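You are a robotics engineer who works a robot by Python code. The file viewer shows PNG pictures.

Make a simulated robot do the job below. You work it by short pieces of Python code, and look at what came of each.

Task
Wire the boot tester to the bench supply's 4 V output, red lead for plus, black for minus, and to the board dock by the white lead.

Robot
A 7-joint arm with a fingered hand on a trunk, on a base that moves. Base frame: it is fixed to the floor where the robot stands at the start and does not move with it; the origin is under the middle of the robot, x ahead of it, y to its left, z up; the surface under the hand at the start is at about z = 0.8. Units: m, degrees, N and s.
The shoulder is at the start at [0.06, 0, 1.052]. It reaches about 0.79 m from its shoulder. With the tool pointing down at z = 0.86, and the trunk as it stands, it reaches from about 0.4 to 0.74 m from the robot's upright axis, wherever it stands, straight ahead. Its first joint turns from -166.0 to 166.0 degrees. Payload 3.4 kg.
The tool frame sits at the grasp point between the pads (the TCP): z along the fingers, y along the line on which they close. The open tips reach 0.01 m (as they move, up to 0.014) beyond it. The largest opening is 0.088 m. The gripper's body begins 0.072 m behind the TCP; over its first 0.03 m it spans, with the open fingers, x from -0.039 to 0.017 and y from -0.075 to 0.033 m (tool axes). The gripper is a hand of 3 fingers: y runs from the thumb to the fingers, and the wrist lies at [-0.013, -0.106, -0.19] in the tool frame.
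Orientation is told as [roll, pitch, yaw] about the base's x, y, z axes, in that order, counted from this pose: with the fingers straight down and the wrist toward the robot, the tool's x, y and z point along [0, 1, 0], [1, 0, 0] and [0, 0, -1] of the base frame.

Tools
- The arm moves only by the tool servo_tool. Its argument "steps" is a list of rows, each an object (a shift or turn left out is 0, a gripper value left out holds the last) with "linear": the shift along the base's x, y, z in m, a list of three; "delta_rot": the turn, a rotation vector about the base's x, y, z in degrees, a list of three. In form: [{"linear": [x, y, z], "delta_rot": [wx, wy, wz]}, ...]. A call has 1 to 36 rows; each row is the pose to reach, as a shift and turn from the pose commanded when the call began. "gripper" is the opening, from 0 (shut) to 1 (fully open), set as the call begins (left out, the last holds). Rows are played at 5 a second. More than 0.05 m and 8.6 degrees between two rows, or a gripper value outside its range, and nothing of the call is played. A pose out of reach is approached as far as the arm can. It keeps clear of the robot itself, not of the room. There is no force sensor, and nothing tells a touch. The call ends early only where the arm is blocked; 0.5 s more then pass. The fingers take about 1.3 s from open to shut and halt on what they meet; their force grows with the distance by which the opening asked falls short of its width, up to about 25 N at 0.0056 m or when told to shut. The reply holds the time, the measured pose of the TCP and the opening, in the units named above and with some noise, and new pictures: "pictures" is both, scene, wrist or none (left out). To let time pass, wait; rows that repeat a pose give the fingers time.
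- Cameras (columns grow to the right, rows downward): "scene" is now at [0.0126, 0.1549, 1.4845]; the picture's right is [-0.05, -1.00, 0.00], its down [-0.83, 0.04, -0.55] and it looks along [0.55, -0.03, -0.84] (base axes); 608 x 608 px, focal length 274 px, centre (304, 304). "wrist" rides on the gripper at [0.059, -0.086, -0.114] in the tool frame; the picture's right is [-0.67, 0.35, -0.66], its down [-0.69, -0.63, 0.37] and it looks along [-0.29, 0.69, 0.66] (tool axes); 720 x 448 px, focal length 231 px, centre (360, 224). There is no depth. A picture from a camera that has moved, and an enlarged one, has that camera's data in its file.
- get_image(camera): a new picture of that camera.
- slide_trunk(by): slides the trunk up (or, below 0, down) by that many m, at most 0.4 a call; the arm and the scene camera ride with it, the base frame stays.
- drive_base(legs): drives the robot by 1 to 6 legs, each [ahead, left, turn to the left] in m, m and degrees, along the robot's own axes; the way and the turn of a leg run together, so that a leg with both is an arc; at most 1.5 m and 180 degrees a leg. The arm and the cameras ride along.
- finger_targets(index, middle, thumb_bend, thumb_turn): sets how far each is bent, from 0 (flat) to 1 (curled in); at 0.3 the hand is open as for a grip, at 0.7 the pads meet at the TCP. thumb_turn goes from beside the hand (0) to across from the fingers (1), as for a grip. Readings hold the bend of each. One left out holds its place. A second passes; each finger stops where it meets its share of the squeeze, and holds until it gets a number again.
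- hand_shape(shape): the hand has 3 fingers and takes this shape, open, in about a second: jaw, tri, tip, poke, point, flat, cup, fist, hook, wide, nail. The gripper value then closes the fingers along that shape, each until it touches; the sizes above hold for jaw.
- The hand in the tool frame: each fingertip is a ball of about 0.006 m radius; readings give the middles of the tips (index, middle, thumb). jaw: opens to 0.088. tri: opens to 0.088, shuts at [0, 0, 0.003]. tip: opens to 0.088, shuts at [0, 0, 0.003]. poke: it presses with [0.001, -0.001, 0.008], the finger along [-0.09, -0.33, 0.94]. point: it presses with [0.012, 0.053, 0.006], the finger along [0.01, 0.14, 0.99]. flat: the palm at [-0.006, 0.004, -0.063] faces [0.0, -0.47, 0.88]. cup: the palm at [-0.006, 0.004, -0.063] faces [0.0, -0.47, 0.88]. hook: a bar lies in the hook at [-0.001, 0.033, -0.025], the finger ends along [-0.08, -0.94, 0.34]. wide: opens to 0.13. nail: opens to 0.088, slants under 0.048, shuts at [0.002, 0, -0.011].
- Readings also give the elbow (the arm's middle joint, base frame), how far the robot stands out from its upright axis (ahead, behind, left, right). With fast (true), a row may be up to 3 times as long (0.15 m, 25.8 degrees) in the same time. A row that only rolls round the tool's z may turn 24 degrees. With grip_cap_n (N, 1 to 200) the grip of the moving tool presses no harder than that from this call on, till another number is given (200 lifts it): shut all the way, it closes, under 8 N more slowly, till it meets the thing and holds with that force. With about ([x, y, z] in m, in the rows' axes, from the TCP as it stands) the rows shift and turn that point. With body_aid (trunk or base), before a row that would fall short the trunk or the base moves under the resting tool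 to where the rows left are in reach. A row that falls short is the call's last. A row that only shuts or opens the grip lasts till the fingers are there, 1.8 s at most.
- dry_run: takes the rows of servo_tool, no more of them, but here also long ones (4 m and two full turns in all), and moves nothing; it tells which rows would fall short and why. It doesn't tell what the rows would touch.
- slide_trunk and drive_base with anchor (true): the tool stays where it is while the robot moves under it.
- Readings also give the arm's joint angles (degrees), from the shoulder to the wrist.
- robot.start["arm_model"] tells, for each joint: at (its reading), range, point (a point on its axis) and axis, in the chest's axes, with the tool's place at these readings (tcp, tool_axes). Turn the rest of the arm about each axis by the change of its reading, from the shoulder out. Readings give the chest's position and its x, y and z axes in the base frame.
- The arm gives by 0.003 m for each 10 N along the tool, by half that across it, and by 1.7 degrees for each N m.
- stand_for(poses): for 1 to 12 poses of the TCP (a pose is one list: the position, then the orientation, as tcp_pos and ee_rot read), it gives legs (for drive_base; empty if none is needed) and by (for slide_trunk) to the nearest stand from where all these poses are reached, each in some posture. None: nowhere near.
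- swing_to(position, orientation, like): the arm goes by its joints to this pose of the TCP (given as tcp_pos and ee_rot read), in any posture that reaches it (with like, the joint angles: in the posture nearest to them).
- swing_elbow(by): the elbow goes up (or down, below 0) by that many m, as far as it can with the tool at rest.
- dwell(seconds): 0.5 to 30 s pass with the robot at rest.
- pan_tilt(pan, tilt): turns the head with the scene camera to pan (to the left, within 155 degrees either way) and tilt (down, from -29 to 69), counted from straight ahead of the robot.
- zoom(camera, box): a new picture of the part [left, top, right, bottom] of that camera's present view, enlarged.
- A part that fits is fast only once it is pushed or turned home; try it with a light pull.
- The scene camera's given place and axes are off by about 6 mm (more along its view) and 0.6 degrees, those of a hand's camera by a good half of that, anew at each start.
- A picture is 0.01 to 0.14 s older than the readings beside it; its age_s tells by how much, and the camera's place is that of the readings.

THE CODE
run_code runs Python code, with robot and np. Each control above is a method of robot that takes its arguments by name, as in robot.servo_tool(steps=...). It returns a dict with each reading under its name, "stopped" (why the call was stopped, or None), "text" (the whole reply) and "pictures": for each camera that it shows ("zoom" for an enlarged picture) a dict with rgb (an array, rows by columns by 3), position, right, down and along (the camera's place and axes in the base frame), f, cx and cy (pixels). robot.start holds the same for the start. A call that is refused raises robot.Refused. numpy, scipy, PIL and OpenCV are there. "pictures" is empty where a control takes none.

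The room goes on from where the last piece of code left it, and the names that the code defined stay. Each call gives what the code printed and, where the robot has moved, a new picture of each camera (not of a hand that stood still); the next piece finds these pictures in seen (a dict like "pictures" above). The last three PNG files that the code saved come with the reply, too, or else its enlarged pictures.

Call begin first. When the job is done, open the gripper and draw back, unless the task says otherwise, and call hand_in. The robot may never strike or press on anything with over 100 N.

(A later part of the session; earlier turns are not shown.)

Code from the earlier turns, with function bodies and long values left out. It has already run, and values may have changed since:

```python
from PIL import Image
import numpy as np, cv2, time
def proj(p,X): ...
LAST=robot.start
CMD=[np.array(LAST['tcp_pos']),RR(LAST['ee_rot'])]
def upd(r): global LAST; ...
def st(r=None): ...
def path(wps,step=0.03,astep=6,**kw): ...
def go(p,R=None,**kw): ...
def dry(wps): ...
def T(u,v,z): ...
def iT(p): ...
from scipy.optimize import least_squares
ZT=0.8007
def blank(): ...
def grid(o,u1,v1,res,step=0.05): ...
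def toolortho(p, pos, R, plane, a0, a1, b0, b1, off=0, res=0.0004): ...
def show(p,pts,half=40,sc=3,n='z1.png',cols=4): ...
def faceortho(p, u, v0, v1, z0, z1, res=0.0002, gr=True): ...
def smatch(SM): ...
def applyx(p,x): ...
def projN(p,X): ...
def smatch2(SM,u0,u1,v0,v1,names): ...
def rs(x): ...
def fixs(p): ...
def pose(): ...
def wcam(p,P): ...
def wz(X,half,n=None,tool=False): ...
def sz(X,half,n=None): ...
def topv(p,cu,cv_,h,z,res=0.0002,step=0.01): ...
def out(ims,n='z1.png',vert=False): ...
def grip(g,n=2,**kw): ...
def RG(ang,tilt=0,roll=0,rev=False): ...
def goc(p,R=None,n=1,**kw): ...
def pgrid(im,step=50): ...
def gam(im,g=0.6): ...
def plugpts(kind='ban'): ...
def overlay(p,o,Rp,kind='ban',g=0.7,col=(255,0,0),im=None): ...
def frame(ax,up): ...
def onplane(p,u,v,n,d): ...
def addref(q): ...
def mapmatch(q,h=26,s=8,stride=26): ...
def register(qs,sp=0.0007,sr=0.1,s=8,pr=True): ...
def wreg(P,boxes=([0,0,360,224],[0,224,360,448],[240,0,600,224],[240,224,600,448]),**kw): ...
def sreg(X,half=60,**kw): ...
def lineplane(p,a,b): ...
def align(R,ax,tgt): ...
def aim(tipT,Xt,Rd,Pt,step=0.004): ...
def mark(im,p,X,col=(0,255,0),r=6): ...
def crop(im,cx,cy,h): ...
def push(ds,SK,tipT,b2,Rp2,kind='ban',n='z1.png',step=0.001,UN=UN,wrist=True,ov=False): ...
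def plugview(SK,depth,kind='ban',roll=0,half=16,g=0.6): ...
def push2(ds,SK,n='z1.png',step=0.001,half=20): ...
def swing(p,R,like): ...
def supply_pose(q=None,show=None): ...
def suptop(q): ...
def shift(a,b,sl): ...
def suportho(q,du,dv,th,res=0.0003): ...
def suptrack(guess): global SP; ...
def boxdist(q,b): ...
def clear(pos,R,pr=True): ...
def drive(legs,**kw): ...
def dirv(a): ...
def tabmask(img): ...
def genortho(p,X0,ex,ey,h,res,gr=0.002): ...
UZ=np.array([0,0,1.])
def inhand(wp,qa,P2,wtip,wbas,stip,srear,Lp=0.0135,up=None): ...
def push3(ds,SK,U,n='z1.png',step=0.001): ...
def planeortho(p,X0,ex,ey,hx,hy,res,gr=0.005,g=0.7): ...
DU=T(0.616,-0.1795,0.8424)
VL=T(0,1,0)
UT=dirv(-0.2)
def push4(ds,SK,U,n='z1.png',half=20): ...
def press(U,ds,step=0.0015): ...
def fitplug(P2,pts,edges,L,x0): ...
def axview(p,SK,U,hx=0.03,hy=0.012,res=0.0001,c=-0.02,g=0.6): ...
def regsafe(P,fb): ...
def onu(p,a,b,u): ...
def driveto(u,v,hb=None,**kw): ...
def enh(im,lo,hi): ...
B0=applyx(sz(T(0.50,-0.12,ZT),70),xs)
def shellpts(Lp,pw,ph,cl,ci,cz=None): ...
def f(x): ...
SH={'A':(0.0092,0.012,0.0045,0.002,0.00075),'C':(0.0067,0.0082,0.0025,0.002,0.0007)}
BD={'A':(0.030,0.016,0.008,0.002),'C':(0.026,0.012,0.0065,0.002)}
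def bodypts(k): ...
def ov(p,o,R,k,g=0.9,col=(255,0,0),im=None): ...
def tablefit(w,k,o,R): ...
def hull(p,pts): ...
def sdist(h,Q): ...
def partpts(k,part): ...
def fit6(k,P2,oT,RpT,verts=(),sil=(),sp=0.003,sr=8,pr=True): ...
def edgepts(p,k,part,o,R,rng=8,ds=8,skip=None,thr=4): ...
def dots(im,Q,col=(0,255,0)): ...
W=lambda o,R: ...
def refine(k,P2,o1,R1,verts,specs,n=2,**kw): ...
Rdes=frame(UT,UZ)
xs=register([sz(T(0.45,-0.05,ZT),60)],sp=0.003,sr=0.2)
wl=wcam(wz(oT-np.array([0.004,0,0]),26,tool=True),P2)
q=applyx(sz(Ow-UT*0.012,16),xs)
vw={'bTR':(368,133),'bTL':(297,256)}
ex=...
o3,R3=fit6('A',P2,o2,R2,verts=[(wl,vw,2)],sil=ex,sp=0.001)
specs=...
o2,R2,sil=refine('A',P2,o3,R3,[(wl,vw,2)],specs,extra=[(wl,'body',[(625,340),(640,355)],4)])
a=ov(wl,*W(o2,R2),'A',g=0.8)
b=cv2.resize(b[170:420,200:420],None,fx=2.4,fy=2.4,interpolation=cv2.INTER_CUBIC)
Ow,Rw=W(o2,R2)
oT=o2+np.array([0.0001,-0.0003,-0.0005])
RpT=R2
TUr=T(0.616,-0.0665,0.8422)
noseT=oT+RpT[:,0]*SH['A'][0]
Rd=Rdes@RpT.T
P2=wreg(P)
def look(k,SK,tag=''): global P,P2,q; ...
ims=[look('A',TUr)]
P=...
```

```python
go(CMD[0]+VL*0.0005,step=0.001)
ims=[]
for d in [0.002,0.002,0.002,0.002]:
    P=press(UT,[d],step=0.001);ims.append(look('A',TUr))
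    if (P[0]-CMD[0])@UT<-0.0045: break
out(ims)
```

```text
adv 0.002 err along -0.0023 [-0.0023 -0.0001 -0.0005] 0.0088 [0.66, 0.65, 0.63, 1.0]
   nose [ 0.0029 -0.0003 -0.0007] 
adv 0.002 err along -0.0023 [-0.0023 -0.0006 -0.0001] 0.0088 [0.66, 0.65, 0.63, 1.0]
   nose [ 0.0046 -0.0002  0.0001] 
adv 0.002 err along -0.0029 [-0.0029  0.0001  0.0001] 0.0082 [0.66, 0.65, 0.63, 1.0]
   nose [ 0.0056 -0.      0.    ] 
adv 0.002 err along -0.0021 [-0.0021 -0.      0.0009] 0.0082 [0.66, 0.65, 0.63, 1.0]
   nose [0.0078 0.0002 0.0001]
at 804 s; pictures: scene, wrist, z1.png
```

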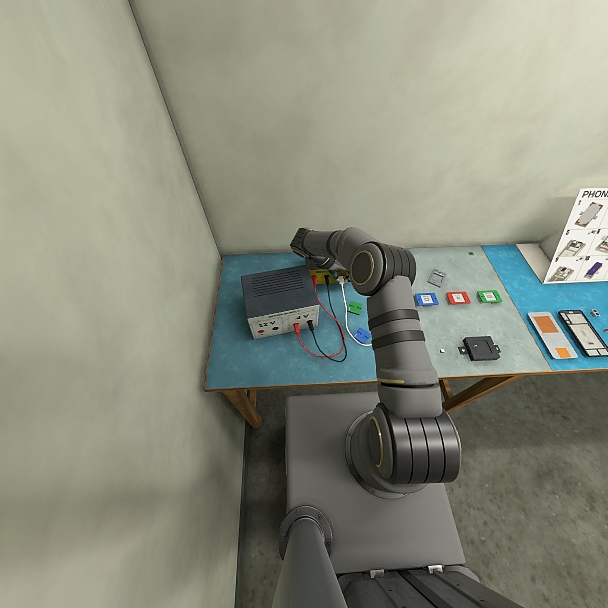

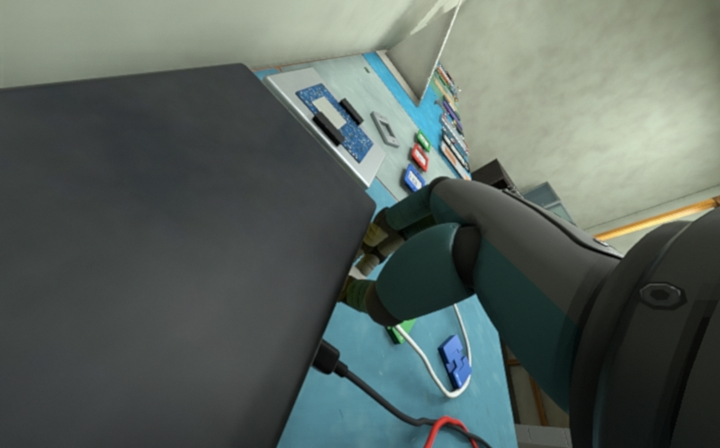

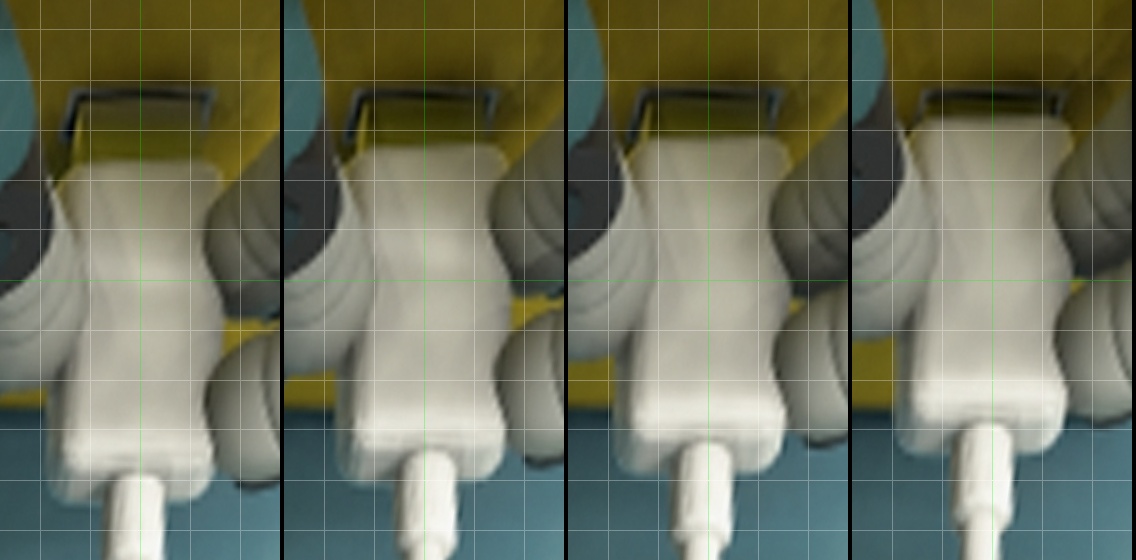

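```python
ims=[]
for d in [0.002,0.0015,0.0015,0.001]:
    P=press(UT,[d],step=0.001);ims.append(look('A',TUr))
    if (P[0]-CMD[0])@UT<-0.0052: break
out(ims)
```

```text
adv 0.002 err along -0.0019 [-0.0019 -0.0002  0.0005] 0.0082 [0.66, 0.66, 0.63, 1.0]
register: too few 2
   nose [ 0.0111  0.0013 -0.0003] 
adv 0.0015 err along -0.0031 [-0.0031 -0.0006  0.0002] 0.0082 [0.66, 0.65, 0.63, 1.0]
register: too few 2
   nose [ 0.0113  0.0009 -0.0006] 
adv 0.0015 err along -0.0051 [-0.0051 -0.0002  0.0008] 0.0084 [0.66, 0.65, 0.63, 1.0]
   nose [0.0107 0.0001 0.0003] 
adv 0.001 err along -0.0054 [-0.0054 -0.0003  0.0011] 0.0084 [0.66, 0.66, 0.63, 1.0]
   nose [ 0.0113 -0.      0.0006]
at 808 s; pictures: scene, wrist, z1.png
```

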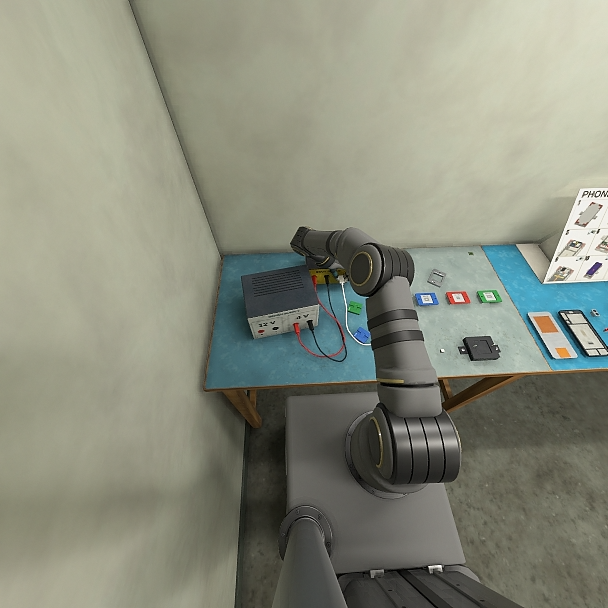

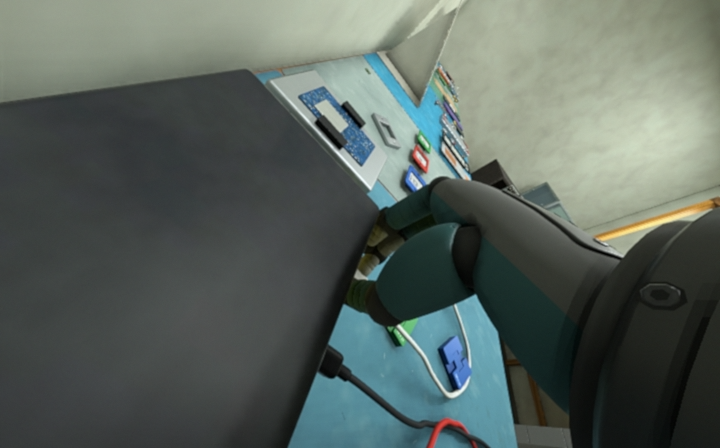

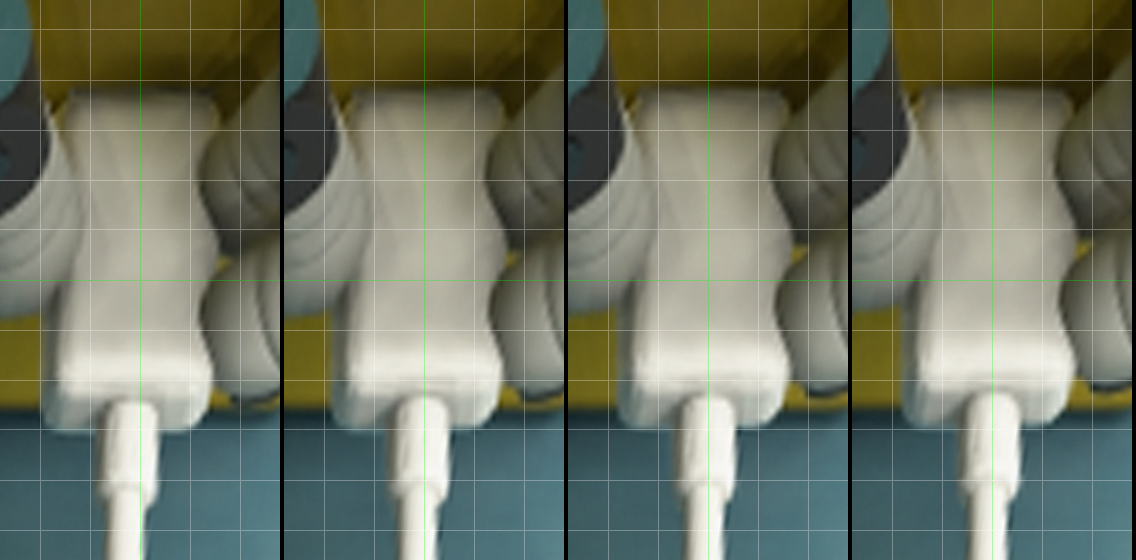

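```python
ims=[]
for d in [-0.0055,-0.0018]:
    P=press(UT,[d],step=0.0015);ims.append(look('A',TUr))
P=press(UT,[0.0016])
grip(0.3,5);P=pose();ims.append(look('A',TUr))
go(CMD[0]+UZ*0.03-UT*0.008,step=0.008)
Rl=RG(0,22,0,True)
go(T(0.575,-0.08,0.90),Rl,step=0.015,astep=4)
P=pose();P2=wreg(P);w=wcam(wz(TUr-UT*0.015,45),P2)
out(ims+[axview(w,TUr,UT,g=0.9)[0]])
```

```text
adv -0.0055 err along -0.0012 [-0.0012  0.0006  0.001 ] 0.0084 [0.66, 0.66, 0.63, 1.0]
   nose [ 0.01   -0.0001  0.0005] 
adv -0.0018 err along -0.0003 [-0.0003  0.      0.0011] 0.0084 [0.66, 0.66, 0.63, 1.0]
   nose [0.0085 0.     0.0004] 
adv 0.0016 err along -0.0011 [-0.0011 -0.0005  0.0003] 0.0084 [0.66, 0.66, 0.63, 1.0]
   nose [ 0.0119  0.0008 -0.0005] 
register n 40 dp mm [-0.51 -1.22  0.48] dr [-0.027  0.092 -0.006] res mm 0.078
at 819 s; pictures: scene, wrist, z1.png
```

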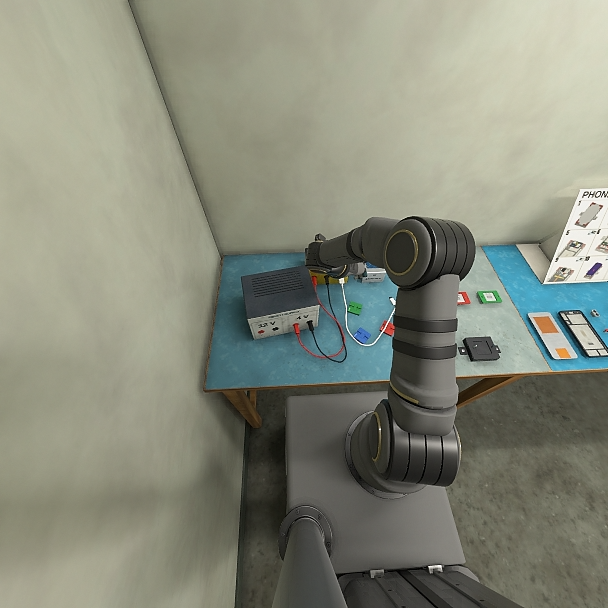

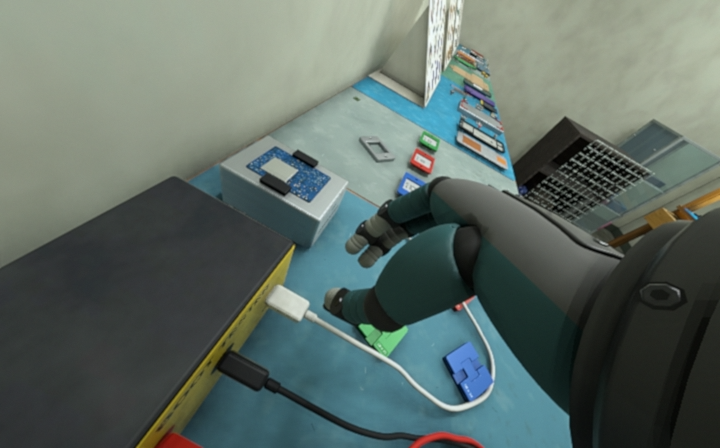

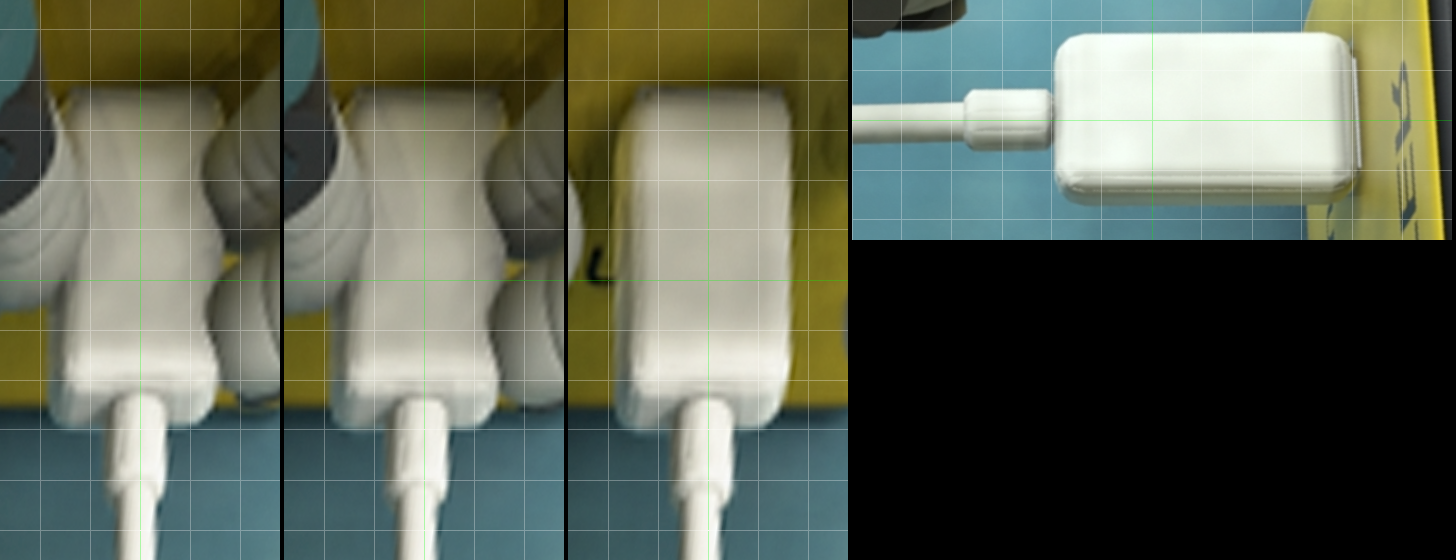

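```python
xs=register([sz(T(0.50,-0.15,ZT),60)],sp=0.003,sr=0.2)
q=applyx(sz(T(0.535,-0.225,ZT),18),xs);B1=applyx(sz(T(0.48,-0.14,ZT),60),xs)
out([topv(q,0.535,-0.225,0.035,ZT+0.0065,0.00012,0.005),topv(B1,0.48,-0.15,0.14,ZT+0.005,0.0005,0.05),topv(B0,0.48,-0.15,0.14,ZT+0.005,0.0005,0.05)[:,60:420]])
```

```text
register n 91 dp mm [ 0.34  0.51 -0.14] dr [0.006 0.001 0.008] res mm 0.052
at 819 s; pictures: z1.png
```

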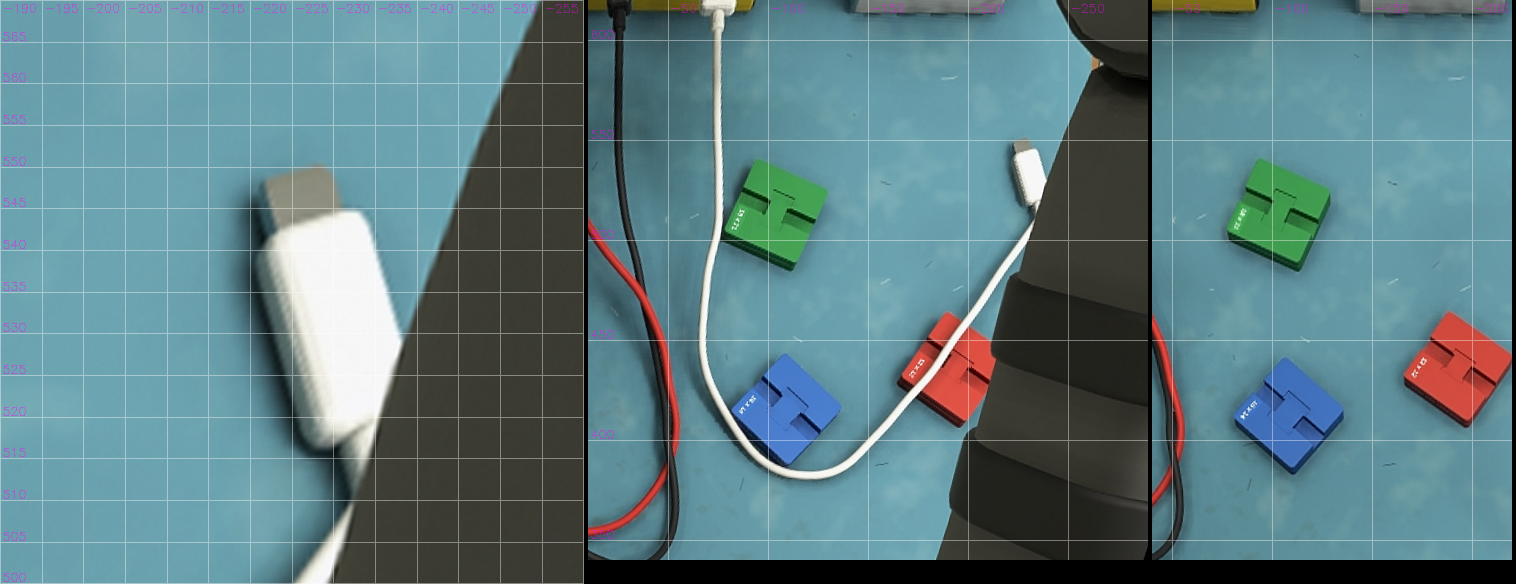

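```python
aC=15.0;oC=T(0.5435,-0.2265,ZT+0.00325);RC=frame(dirv(aC),UZ)
Rg=RG(aC,0,0,True);Xg=oC-dirv(aC)*0.012;Xg[2]=ZT+0.0095
print(clear(Xg,Rg,False))
wps=[(T(0.535,-0.20,0.90),Rg),(Xg+UZ*0.025,Rg)]
print(dry(wps));path(wps,step=0.015,astep=4,gripper=0.25,grip_cap_n=9);st()
P=pose();P2=wreg(P);w=wcam(wz(oC-dirv(aC)*0.008,26),P2)
out([pgrid(ov(w,oC,RC,'C')),gam(w['rgb'],0.9)])
```

```text
{'reach': 0.416}
every row is in reach
fingertips at the last pose, as now bent (base frame): [[0.595, -0.033, 0.832], [0.584, -0.041, 0.831], [0.568, -0.004, 0.832]]
t 821.8 tcp [0.5791, -0.0187, 0.8355] rot [0.3, 0.1, -53.6] w 0.0223 q [26.8, 47.6, 20.8, 103.0, -82.8, 46.7, 129.4] elb [0.3273, -0.0384, 1.2637]
register n 218 dp mm [-0.77 -1.62  0.72] dr [-0.089  0.121 -0.066] res mm 0.076
at 822 s; pictures: scene, wrist, z1.png
```

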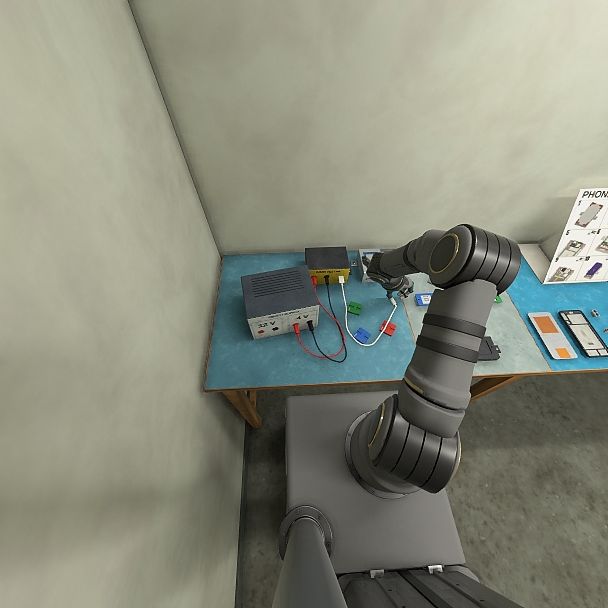

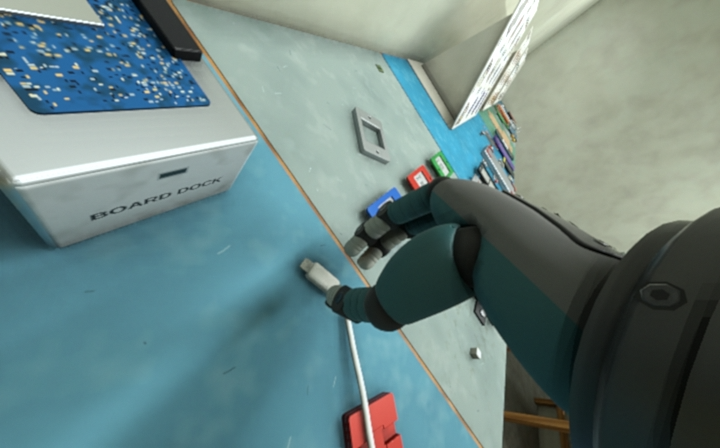

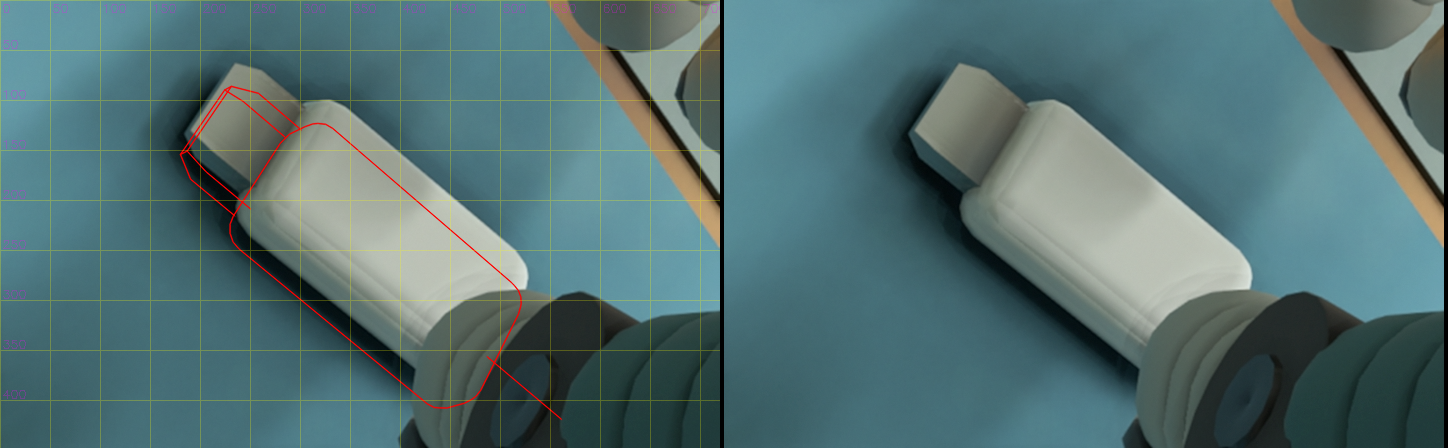

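```python
vw={'nTL':(193,131),'nTR':(236,64),'nBL':(185,133),'cTR':(263,70),'cBL':(194,158),'bTL':(254,186),'bTR':(304,108)}
Qs=np.array([(237,208),(245,228),(330,298),(400,356),(330,100),(400,153),(480,220),(515,249),(527,275)],float)
def f(x):
    S_=shellpts(*SH['C']);R=frame(dirv(x[2]),UZ);o=T(x[0],x[1],ZT+0.00325)
    return np.r_[np.concatenate([proj(w,o+R@S_[k])-v for k,v in vw.items()]),sdist(hull(w,bodypts('C')@R.T+o),Qs)]
z=least_squares(f,[0.5435,-0.2265,15],x_scale=[1e-3,1e-3,1],diff_step=1e-4);print(z.x,np.round(z.fun,1))
oC=T(z.x[0],z.x[1],ZT+0.00325);aC=z.x[2];RC=frame(dirv(aC),UZ)
wd=wcam(wz(DU,20),P2);xs=register([sz(T(0.50,-0.15,ZT),60)],sp=0.003,sr=0.2)
out([ov(w,oC,RC,'C'),genortho(wd,DU,-VL,UZ,0.012,0.00005)]);print(iT(wd['position']))
```

```text
[ 0.5447 -0.2281 16.302 ] [-0.8 -1.2 -1.4  1.   0.5  0.3 -1.4  1.4  2.  -0.3  2.2  0.   0.5 -1.1
 -0.9  1.9  4.   6.   1.5  4.   3.7  3.8  1.3]
register n 99 dp mm [ 0.36  0.23 -0.3 ] dr [ 0.003 -0.013  0.014] res mm 0.051
[ 0.566  -0.1398  0.9443]
at 822 s; pictures: z1.png
```

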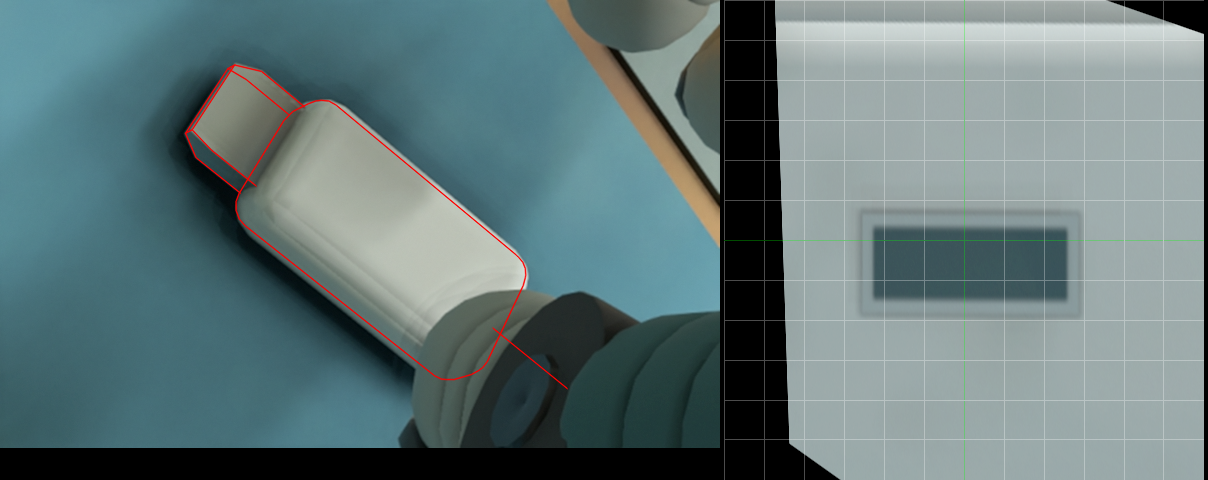

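```python
BD['C']=(0.025,0.0122,0.0067,0.002);DUr=T(0.6155,-0.1794,0.8419)
Rg=RG(aC,-1,0,True);Xg=oC-dirv(aC)*0.0113;Xg[2]=ZT+0.0095;g0=np.array([0,-0.001,0])
aim(g0,Xg+UZ*0.006,Rg,P2,step=0.008)
P=pose();P2=wreg(P)
aim(g0,Xg+UZ*0.001,Rg,P2,step=0.002);P=pose();print(iT(P[0]),iT(P[0]-CMD[0]))
for i in range(3):
    go(CMD[0]-UZ*0.001);P=pose();print(iT(P[0]),iT(P[0]-CMD[0]),LAST['bend'])
    if P[0][2]-CMD[0][2]>0.002: break
P2=wreg(P);print('err',iT(P2[0]+P2[1]@g0-Xg),'plug in tool',P2[1].T@(oC-P2[0]),LAST['fingertips'])
w=wcam(wz(oC-dirv(aC)*0.010,36),P2);q=applyx(sz(oC-dirv(aC)*0.012,16),xs)
out([ov(w,oC,RC,'C'),q['rgb']])
```

```text
register n 202 dp mm [ 0.74 -1.57  0.2 ] dr [-0.051  0.08  -0.039] res mm 0.06
[ 0.536  -0.231   0.8104] [0.0011 0.0001 0.    ]
[ 0.5361 -0.2316  0.81  ] [ 0.0012 -0.0005  0.0006] [0.6, 0.6, 0.6, 1.0]
[ 0.5363 -0.2317  0.8095] [ 0.0014 -0.0006  0.0011] [0.6, 0.6, 0.59, 1.0]
[ 0.5364 -0.2318  0.8105] [ 0.0015 -0.0007  0.0031] [0.6, 0.6, 0.61, 1.0]
register n 189 dp mm [-1.02 -0.73  0.28] dr [-0.033  0.061 -0.065] res mm 0.057
err [ 0.0011 -0.0004  0.0007] plug in tool [ 0.0105 -0.0016  0.0067] [[0.0042, 0.0174, 0.0029], [-0.0092, 0.0167, 0.0041], [0.0, -0.0172, 0.003]]
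at 828 s; pictures: scene, wrist, z1.png
```

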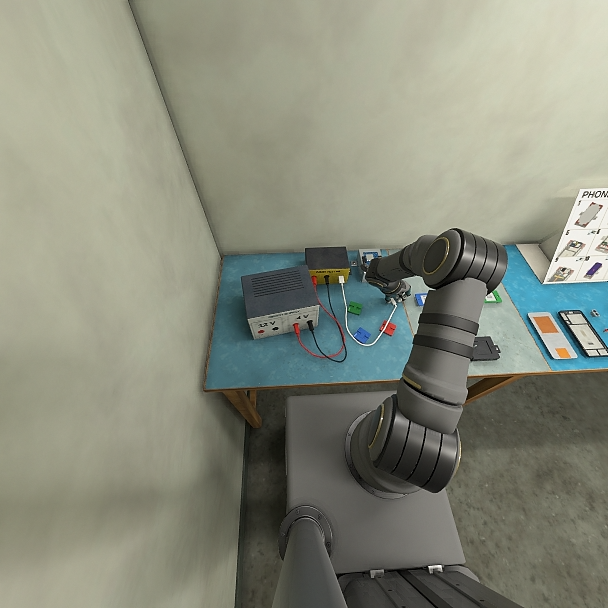

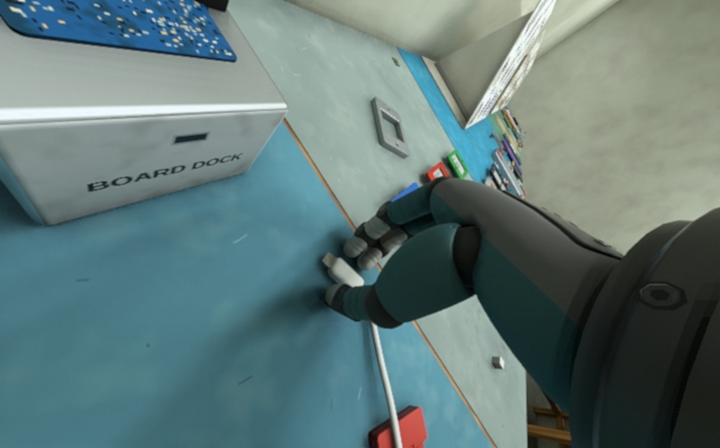

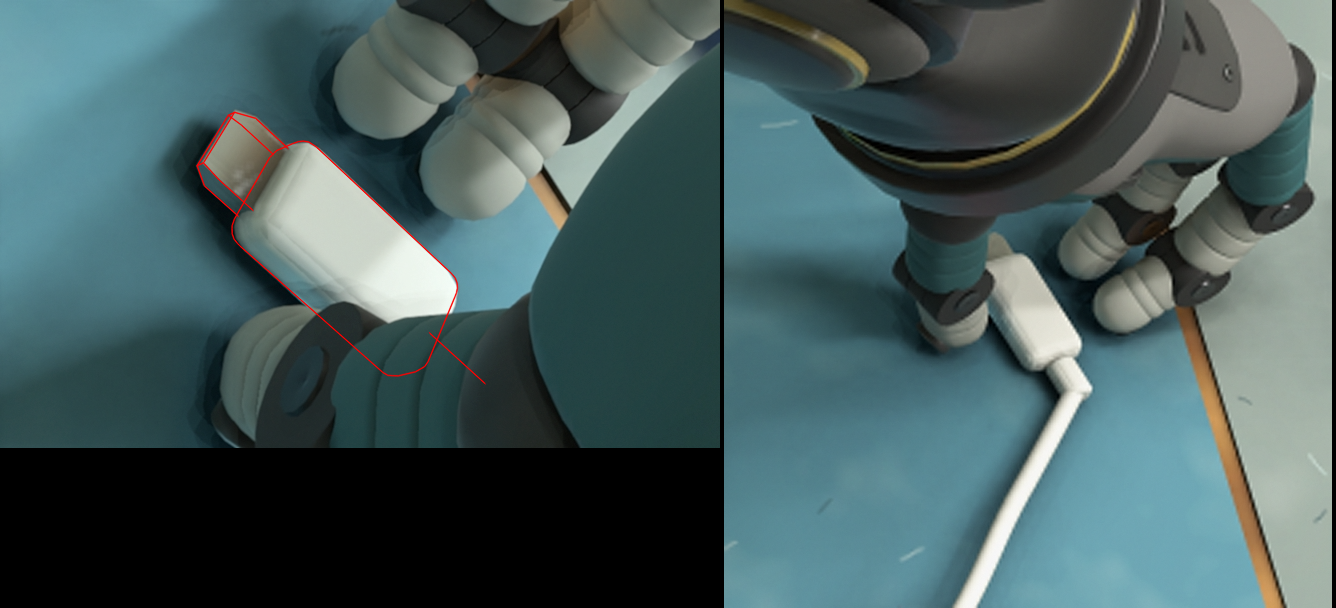

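```python
path([(CMD[0]+UZ*0.003,None),(CMD[0]+UZ*0.003-dirv(aC)*0.0013,None),(CMD[0]+UZ*0.0008-dirv(aC)*0.0013,None)],step=0.0015)
P=pose();P2=wreg(P);print(iT(P[0]-CMD[0]),'plug in tool',P2[1].T@(oC-P2[0]))
grip(0,8,grip_cap_n=9);P=pose();P2=wreg(P);print(iT(P[0]),iT(P[0]-CMD[0]),LAST['gripper_width'],LAST['bend'],LAST['fingertips'])
oT=P2[1].T@(oC-P2[0]);RpT=P2[1].T@RC;print(oT)
wg=wcam(wz(oT-np.array([0.006,0,0]),26,tool=True),P2)
go(CMD[0]+UZ*0.012,step=0.003);P=pose();P2=wreg(P);print(iT(P[0]),LAST['gripper_width'],LAST['bend'],LAST['fingertips'])
wl=wcam(wz(oT-np.array([0.006,0,0]),26,tool=True),P2)
q=applyx(sz(P2[0],16),xs)
out([ov(wg,oC,RC,'C'),ov(wl,*W(oT,RpT),'C')]);out([ov(q,*W(oT,RpT),'C')],'z2.png')
```

```text
register n 190 dp mm [-0.42 -0.75  0.77] dr [-0.077 -0.005 -0.021] res mm 0.06
[ 0.0009 -0.0003  0.0018] plug in tool [ 0.0116 -0.0012  0.0066]
register n 197 dp mm [-0.11 -0.76  0.45] dr [-0.082  0.024 -0.034] res mm 0.073
[ 0.5341 -0.2325  0.8103] [ 0.0004 -0.001   0.0021] 0.0073 [0.67, 0.68, 0.65, 1.0] [[0.006, 0.0102, 0.0029], [-0.0085, 0.0082, 0.0043], [0.0004, -0.0116, 0.002]]
[ 0.012  -0.0018  0.0066]
register n 219 dp mm [-0.34 -1.37  0.57] dr [-0.084  0.042  0.012] res mm 0.065
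[ 0.5343 -0.2316  0.8204] 0.0055 [0.7, 0.7, 0.67, 1.0] [[0.0046, 0.0063, 0.0027], [-0.0087, 0.0056, 0.0032], [0.0001, -0.009, 0.002]]
at 835 s; pictures: scene, wrist, z1.png, z2.png
```

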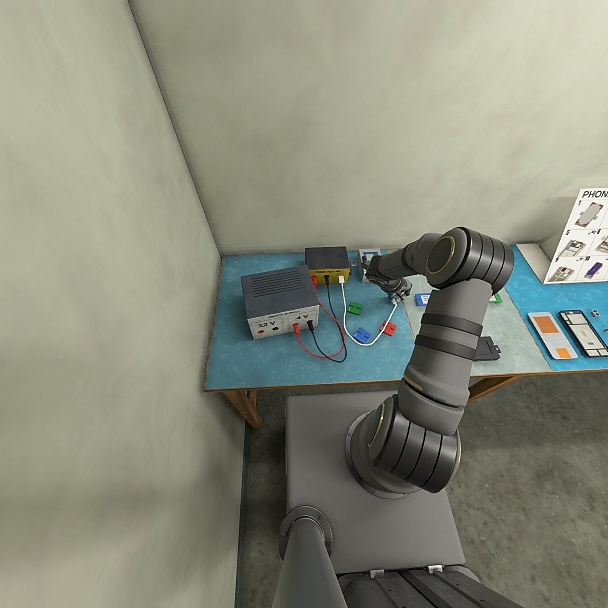

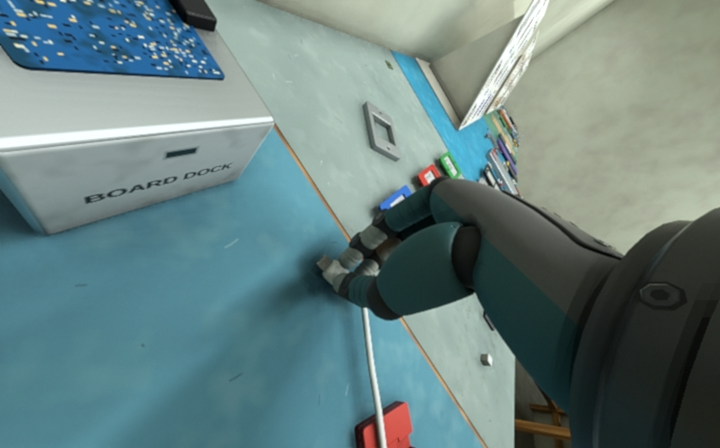

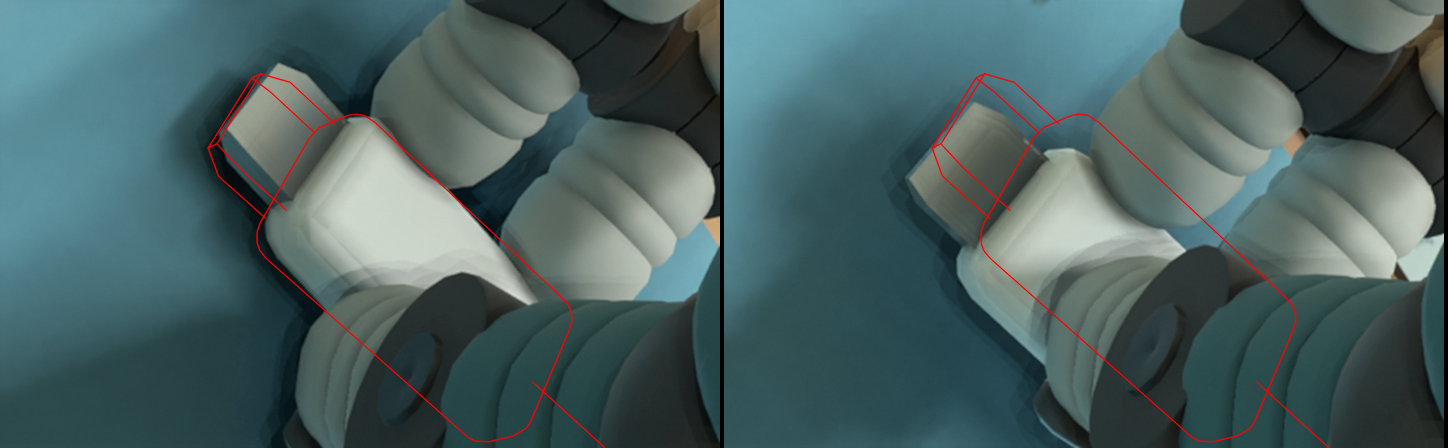

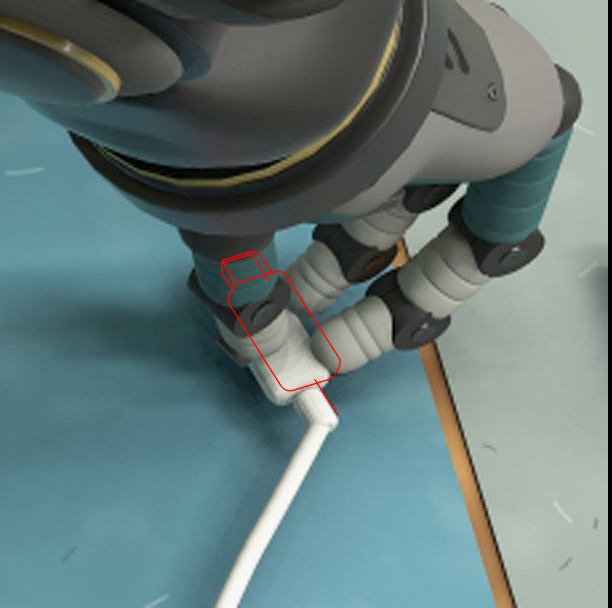

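```python
go(CMD[0]-UZ*0.0075,step=0.003);P=pose();print(iT(P[0]),LAST['gripper_width'])
grip(0.25,5)
go(CMD[0]+UZ*0.04,step=0.01)
P=pose();P2=wreg(P);w=wcam(wz(oC-dirv(aC)*0.008,26),P2)
r=upd(robot.hand_shape(shape='nail'));print(r['text'])
ims=[]
for g in (0.4,0.26,0.15):
    grip(g,5);print(g,LAST['gripper_width'],LAST['fingertips'],LAST['bend'])
    P=pose();a=gam(wz(np.array([0,0,-0.005]),60,tool=True)['rgb'],0.7);b=gam(sz(P[0],16)['rgb'],0.7)
    ims.append(np.vstack([a[:,110:610],b[80:528,54:554]]))
out(ims);out([ov(w,oC,RC,'C')],'z2.png')
```

```text
[ 0.5351 -0.2321  0.8142] 0.0055
register n 239 dp mm [-0.13 -1.38 -0.23] dr [-0.12   0.047 -0.064] res mm 0.064
time_s: 840.6
tcp_pos: [0.5812, -0.0212, 0.8536]
ee_rot: [-0.8, -0.1, -52.7]
gripper_width: 0.0809
shape: nail
bend: [0.31, 0.91, 0.32, 1.0]
fingertips: [[-0.0002, 0.0492, 0.0019], [-0.0087, -0.0031, -0.0358], [-0.0007, -0.049, 0.002]]
joint angles: [27.6, 45.1, 21.9, 103.1, -80.2, 47.9, 124.8]
elbow: [0.3194, -0.0398, 1.273]
trunk travel left (down, up): [-0.585, 0.005]
robot x, y, heading: [0.0572, -0.0525, 21.2]
stands out: [0.547, 0.266, 0.276, 0.265]
chest position: [0.0569, -0.0498, 1.1127]
chest axes: [[0.9322, 0.3619, 0.0001], [-0.3619, 0.9322, -0.0003], [-0.0002, 0.0002, 1.0]]
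head pan, tilt: [-2.9, 56.7]
0.4 0.036 [[0.0011, 0.0242, -0.0109], [-0.0066, -0.0027, -0.0398], [0.0011, -0.0242, -0.0106]] [0.62, 0.93, 0.42, 1.0]
0.26 0.0237 [[0.0016, 0.0177, -0.0112], [-0.0069, -0.0021, -0.0407], [0.0006, -0.0189, -0.012]] [0.71, 0.93, 0.5, 1.0]
0.15 0.0118 [[0.0027, 0.012, -0.0104], [-0.0069, -0.0021, -0.0407], [0.0017, -0.0132, -0.0106]] [0.72, 0.93, 0.5, 1.0]
at 848 s; pictures: scene, wrist, z1.png, z2.png
```

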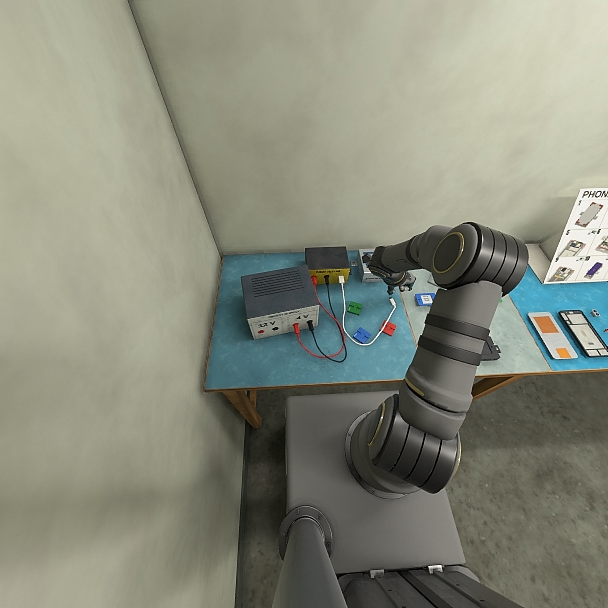

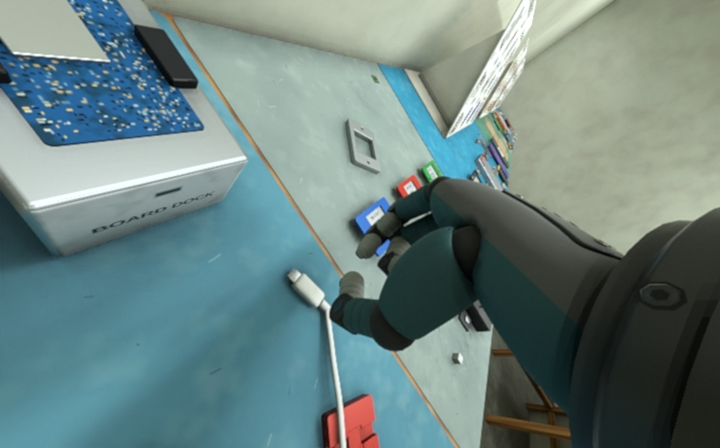

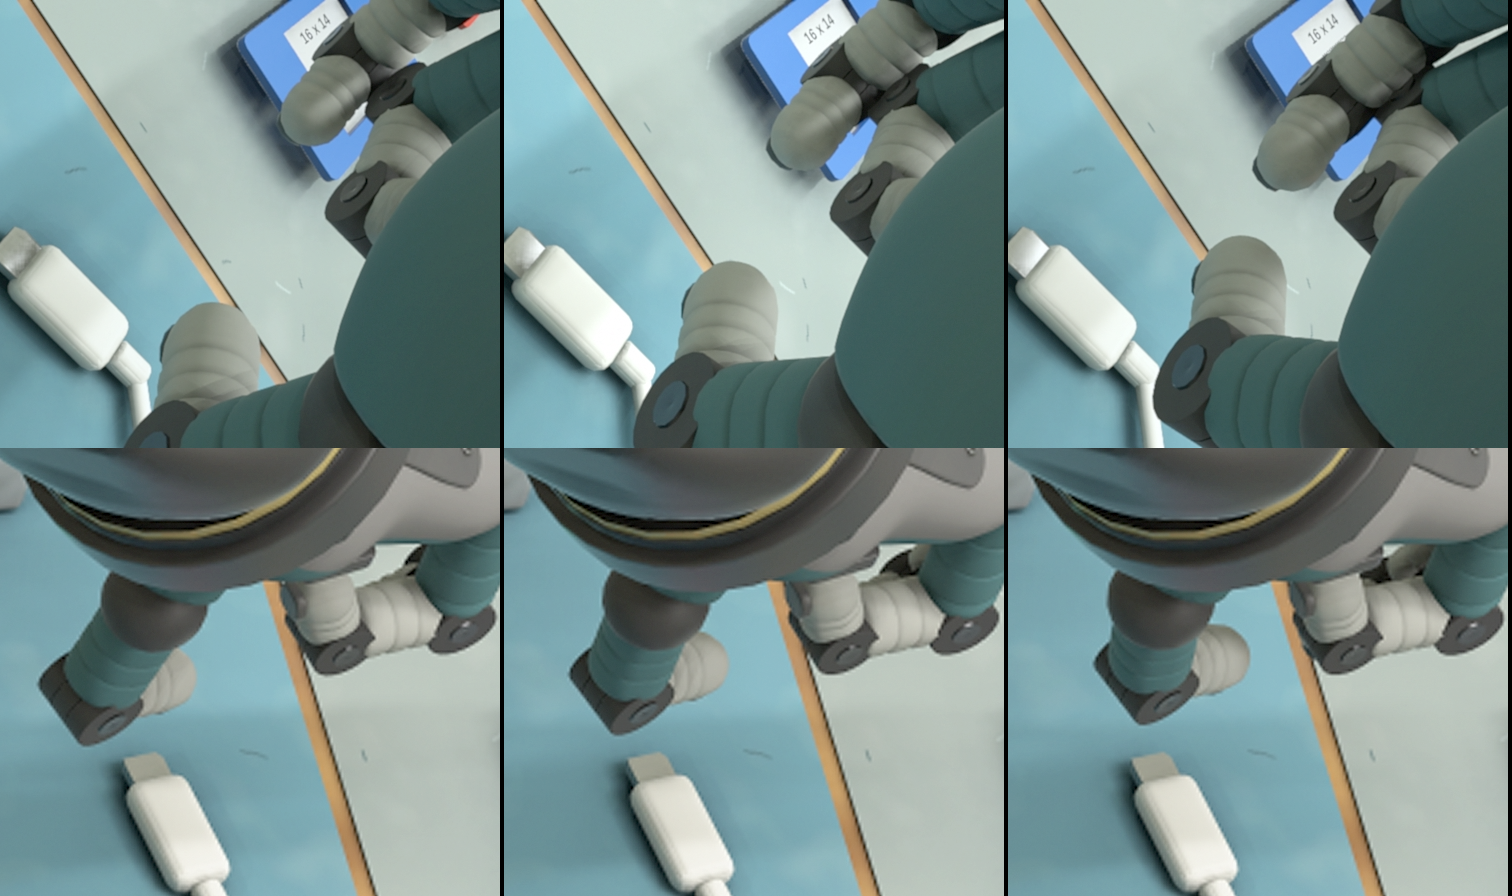

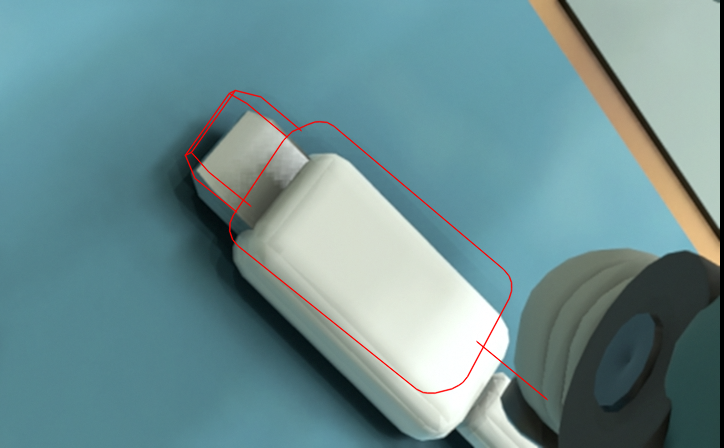

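```python
grip(0.25,4);print(LAST['gripper_width'],LAST['fingertips'])
vw={'nTL':(203,171),'nTR':(248,111),'nBL':(196,174),'cTR':(272,120),'cBL':(202,198),'bTL':(255,228),'bTR':(310,160)}
Qs=np.array([(234,254),(242,275),(310,343),(400,428),(430,440),(330,154),(400,212),(490,305),(508,338)],float)
z=least_squares(f,[0.5435,-0.2265,12],x_scale=[1e-3,1e-3,1],diff_step=1e-4);print(z.x,np.round(z.fun,1))
oC=T(z.x[0],z.x[1],ZT+0.00335);aC=z.x[2];RC=frame(dirv(aC),UZ)
ft=np.array(LAST['fingertips']);gN=(ft[0]+ft[2])/2;print(gN)
Rg=RG(aC,0,0,True);Xg=oC-dirv(aC)*0.0135;Xg[2]=ZT+0.006
P=pose();P2=wreg(P)
aim(gN,Xg+UZ*0.015,Rg,P2,step=0.01)
P=pose();P2=wreg(P)
aim(gN,Xg+UZ*0.004,Rg,P2,step=0.004);P=pose();print(iT(P[0]),iT(P[0]-CMD[0]))
for i in range(7):
    go(CMD[0]-UZ*0.001);P=pose();print(iT(P[0]),iT(P[0]-CMD[0]),LAST['bend'],LAST['fingertips'][0],LAST['fingertips'][2])
    if P[0][2]-CMD[0][2]>0.0017 and i>1: break
P2=wreg(P);print('err',iT(P2[0]+P2[1]@gN-Xg),'plug in tool',P2[1].T@(oC-P2[0]))
w=wcam(wz(oC-dirv(aC)*0.010,44),P2);q=applyx(sz(oC-dirv(aC)*0.012,16),xs)
out([ov(w,oC,RC,'C'),q['rgb']])
```

```text
0.0217 [[0.0018, 0.0165, -0.0098], [-0.0069, -0.0021, -0.0407], [0.001, -0.0176, -0.0112]]
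[ 0.5425 -0.2272 10.482 ] [-2.7 -0.5  1.8  2.4 -1.7 -0.7  2.6  2.  -0.2 -0.5 -0.4  2.   1.8 -0.4
 -2.2  1.1  2.  -0.3  2.  -1.7  1.7  0.8 -1.6]
[ 0.0014 -0.0006 -0.0105]
register n 226 dp mm [-0.1  -1.39 -0.23] dr [-0.127  0.045 -0.07 ] res mm 0.06
register n 179 dp mm [-1.84 -1.52  0.46] dr [-0.045 -0.065 -0.056] res mm 0.081
[ 0.5297 -0.2288  0.8006] [ 0.0008 -0.0006  0.0002]
[ 0.5304 -0.229   0.7994] [ 0.0015 -0.0008  0.    ] [0.7, 0.93, 0.5, 1.0] [0.0018, 0.0165, -0.0098] [0.001, -0.0176, -0.0112]
[ 0.5299 -0.2289  0.7995] [ 0.001  -0.0007  0.0011] [0.7, 0.93, 0.5, 1.0] [0.0018, 0.0165, -0.0098] [0.001, -0.0176, -0.0112]
[ 0.5302 -0.2283  0.7975] [ 0.0013 -0.0001  0.0001] [0.7, 0.93, 0.5, 1.0] [0.0018, 0.0165, -0.0098] [0.001, -0.0176, -0.0112]
[ 0.5299 -0.2291  0.7965] [ 0.001  -0.0009  0.0001] [0.7, 0.93, 0.5, 1.0] [0.0018, 0.0165, -0.0098] [0.001, -0.0176, -0.0112]
[ 0.5299 -0.2288  0.7955] [ 0.001  -0.0006  0.0001] [0.71, 0.93, 0.5, 1.0] [0.0021, 0.0173, -0.0115] [0.001, -0.0176, -0.0112]
[ 0.5298 -0.2289  0.7957] [ 0.001  -0.0007  0.0013] [0.71, 0.93, 0.5, 1.0] [0.0021, 0.0173, -0.0115] [0.001, -0.0176, -0.0112]
[ 0.5299 -0.229   0.7955] [ 0.0011 -0.0008  0.002 ] [0.71, 0.93, 0.5, 1.0] [0.0021, 0.0173, -0.0115] [0.001, -0.0176, -0.0112]
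register n 136 dp mm [-0.61 -1.28  0.5 ] dr [-0.104  0.005 -0.026] res mm 0.062
err [ 0.0011  0.0003 -0.0003] plug in tool [ 0.0137 -0.0005 -0.0081]
at 860 s; pictures: scene, wrist, z1.png
```

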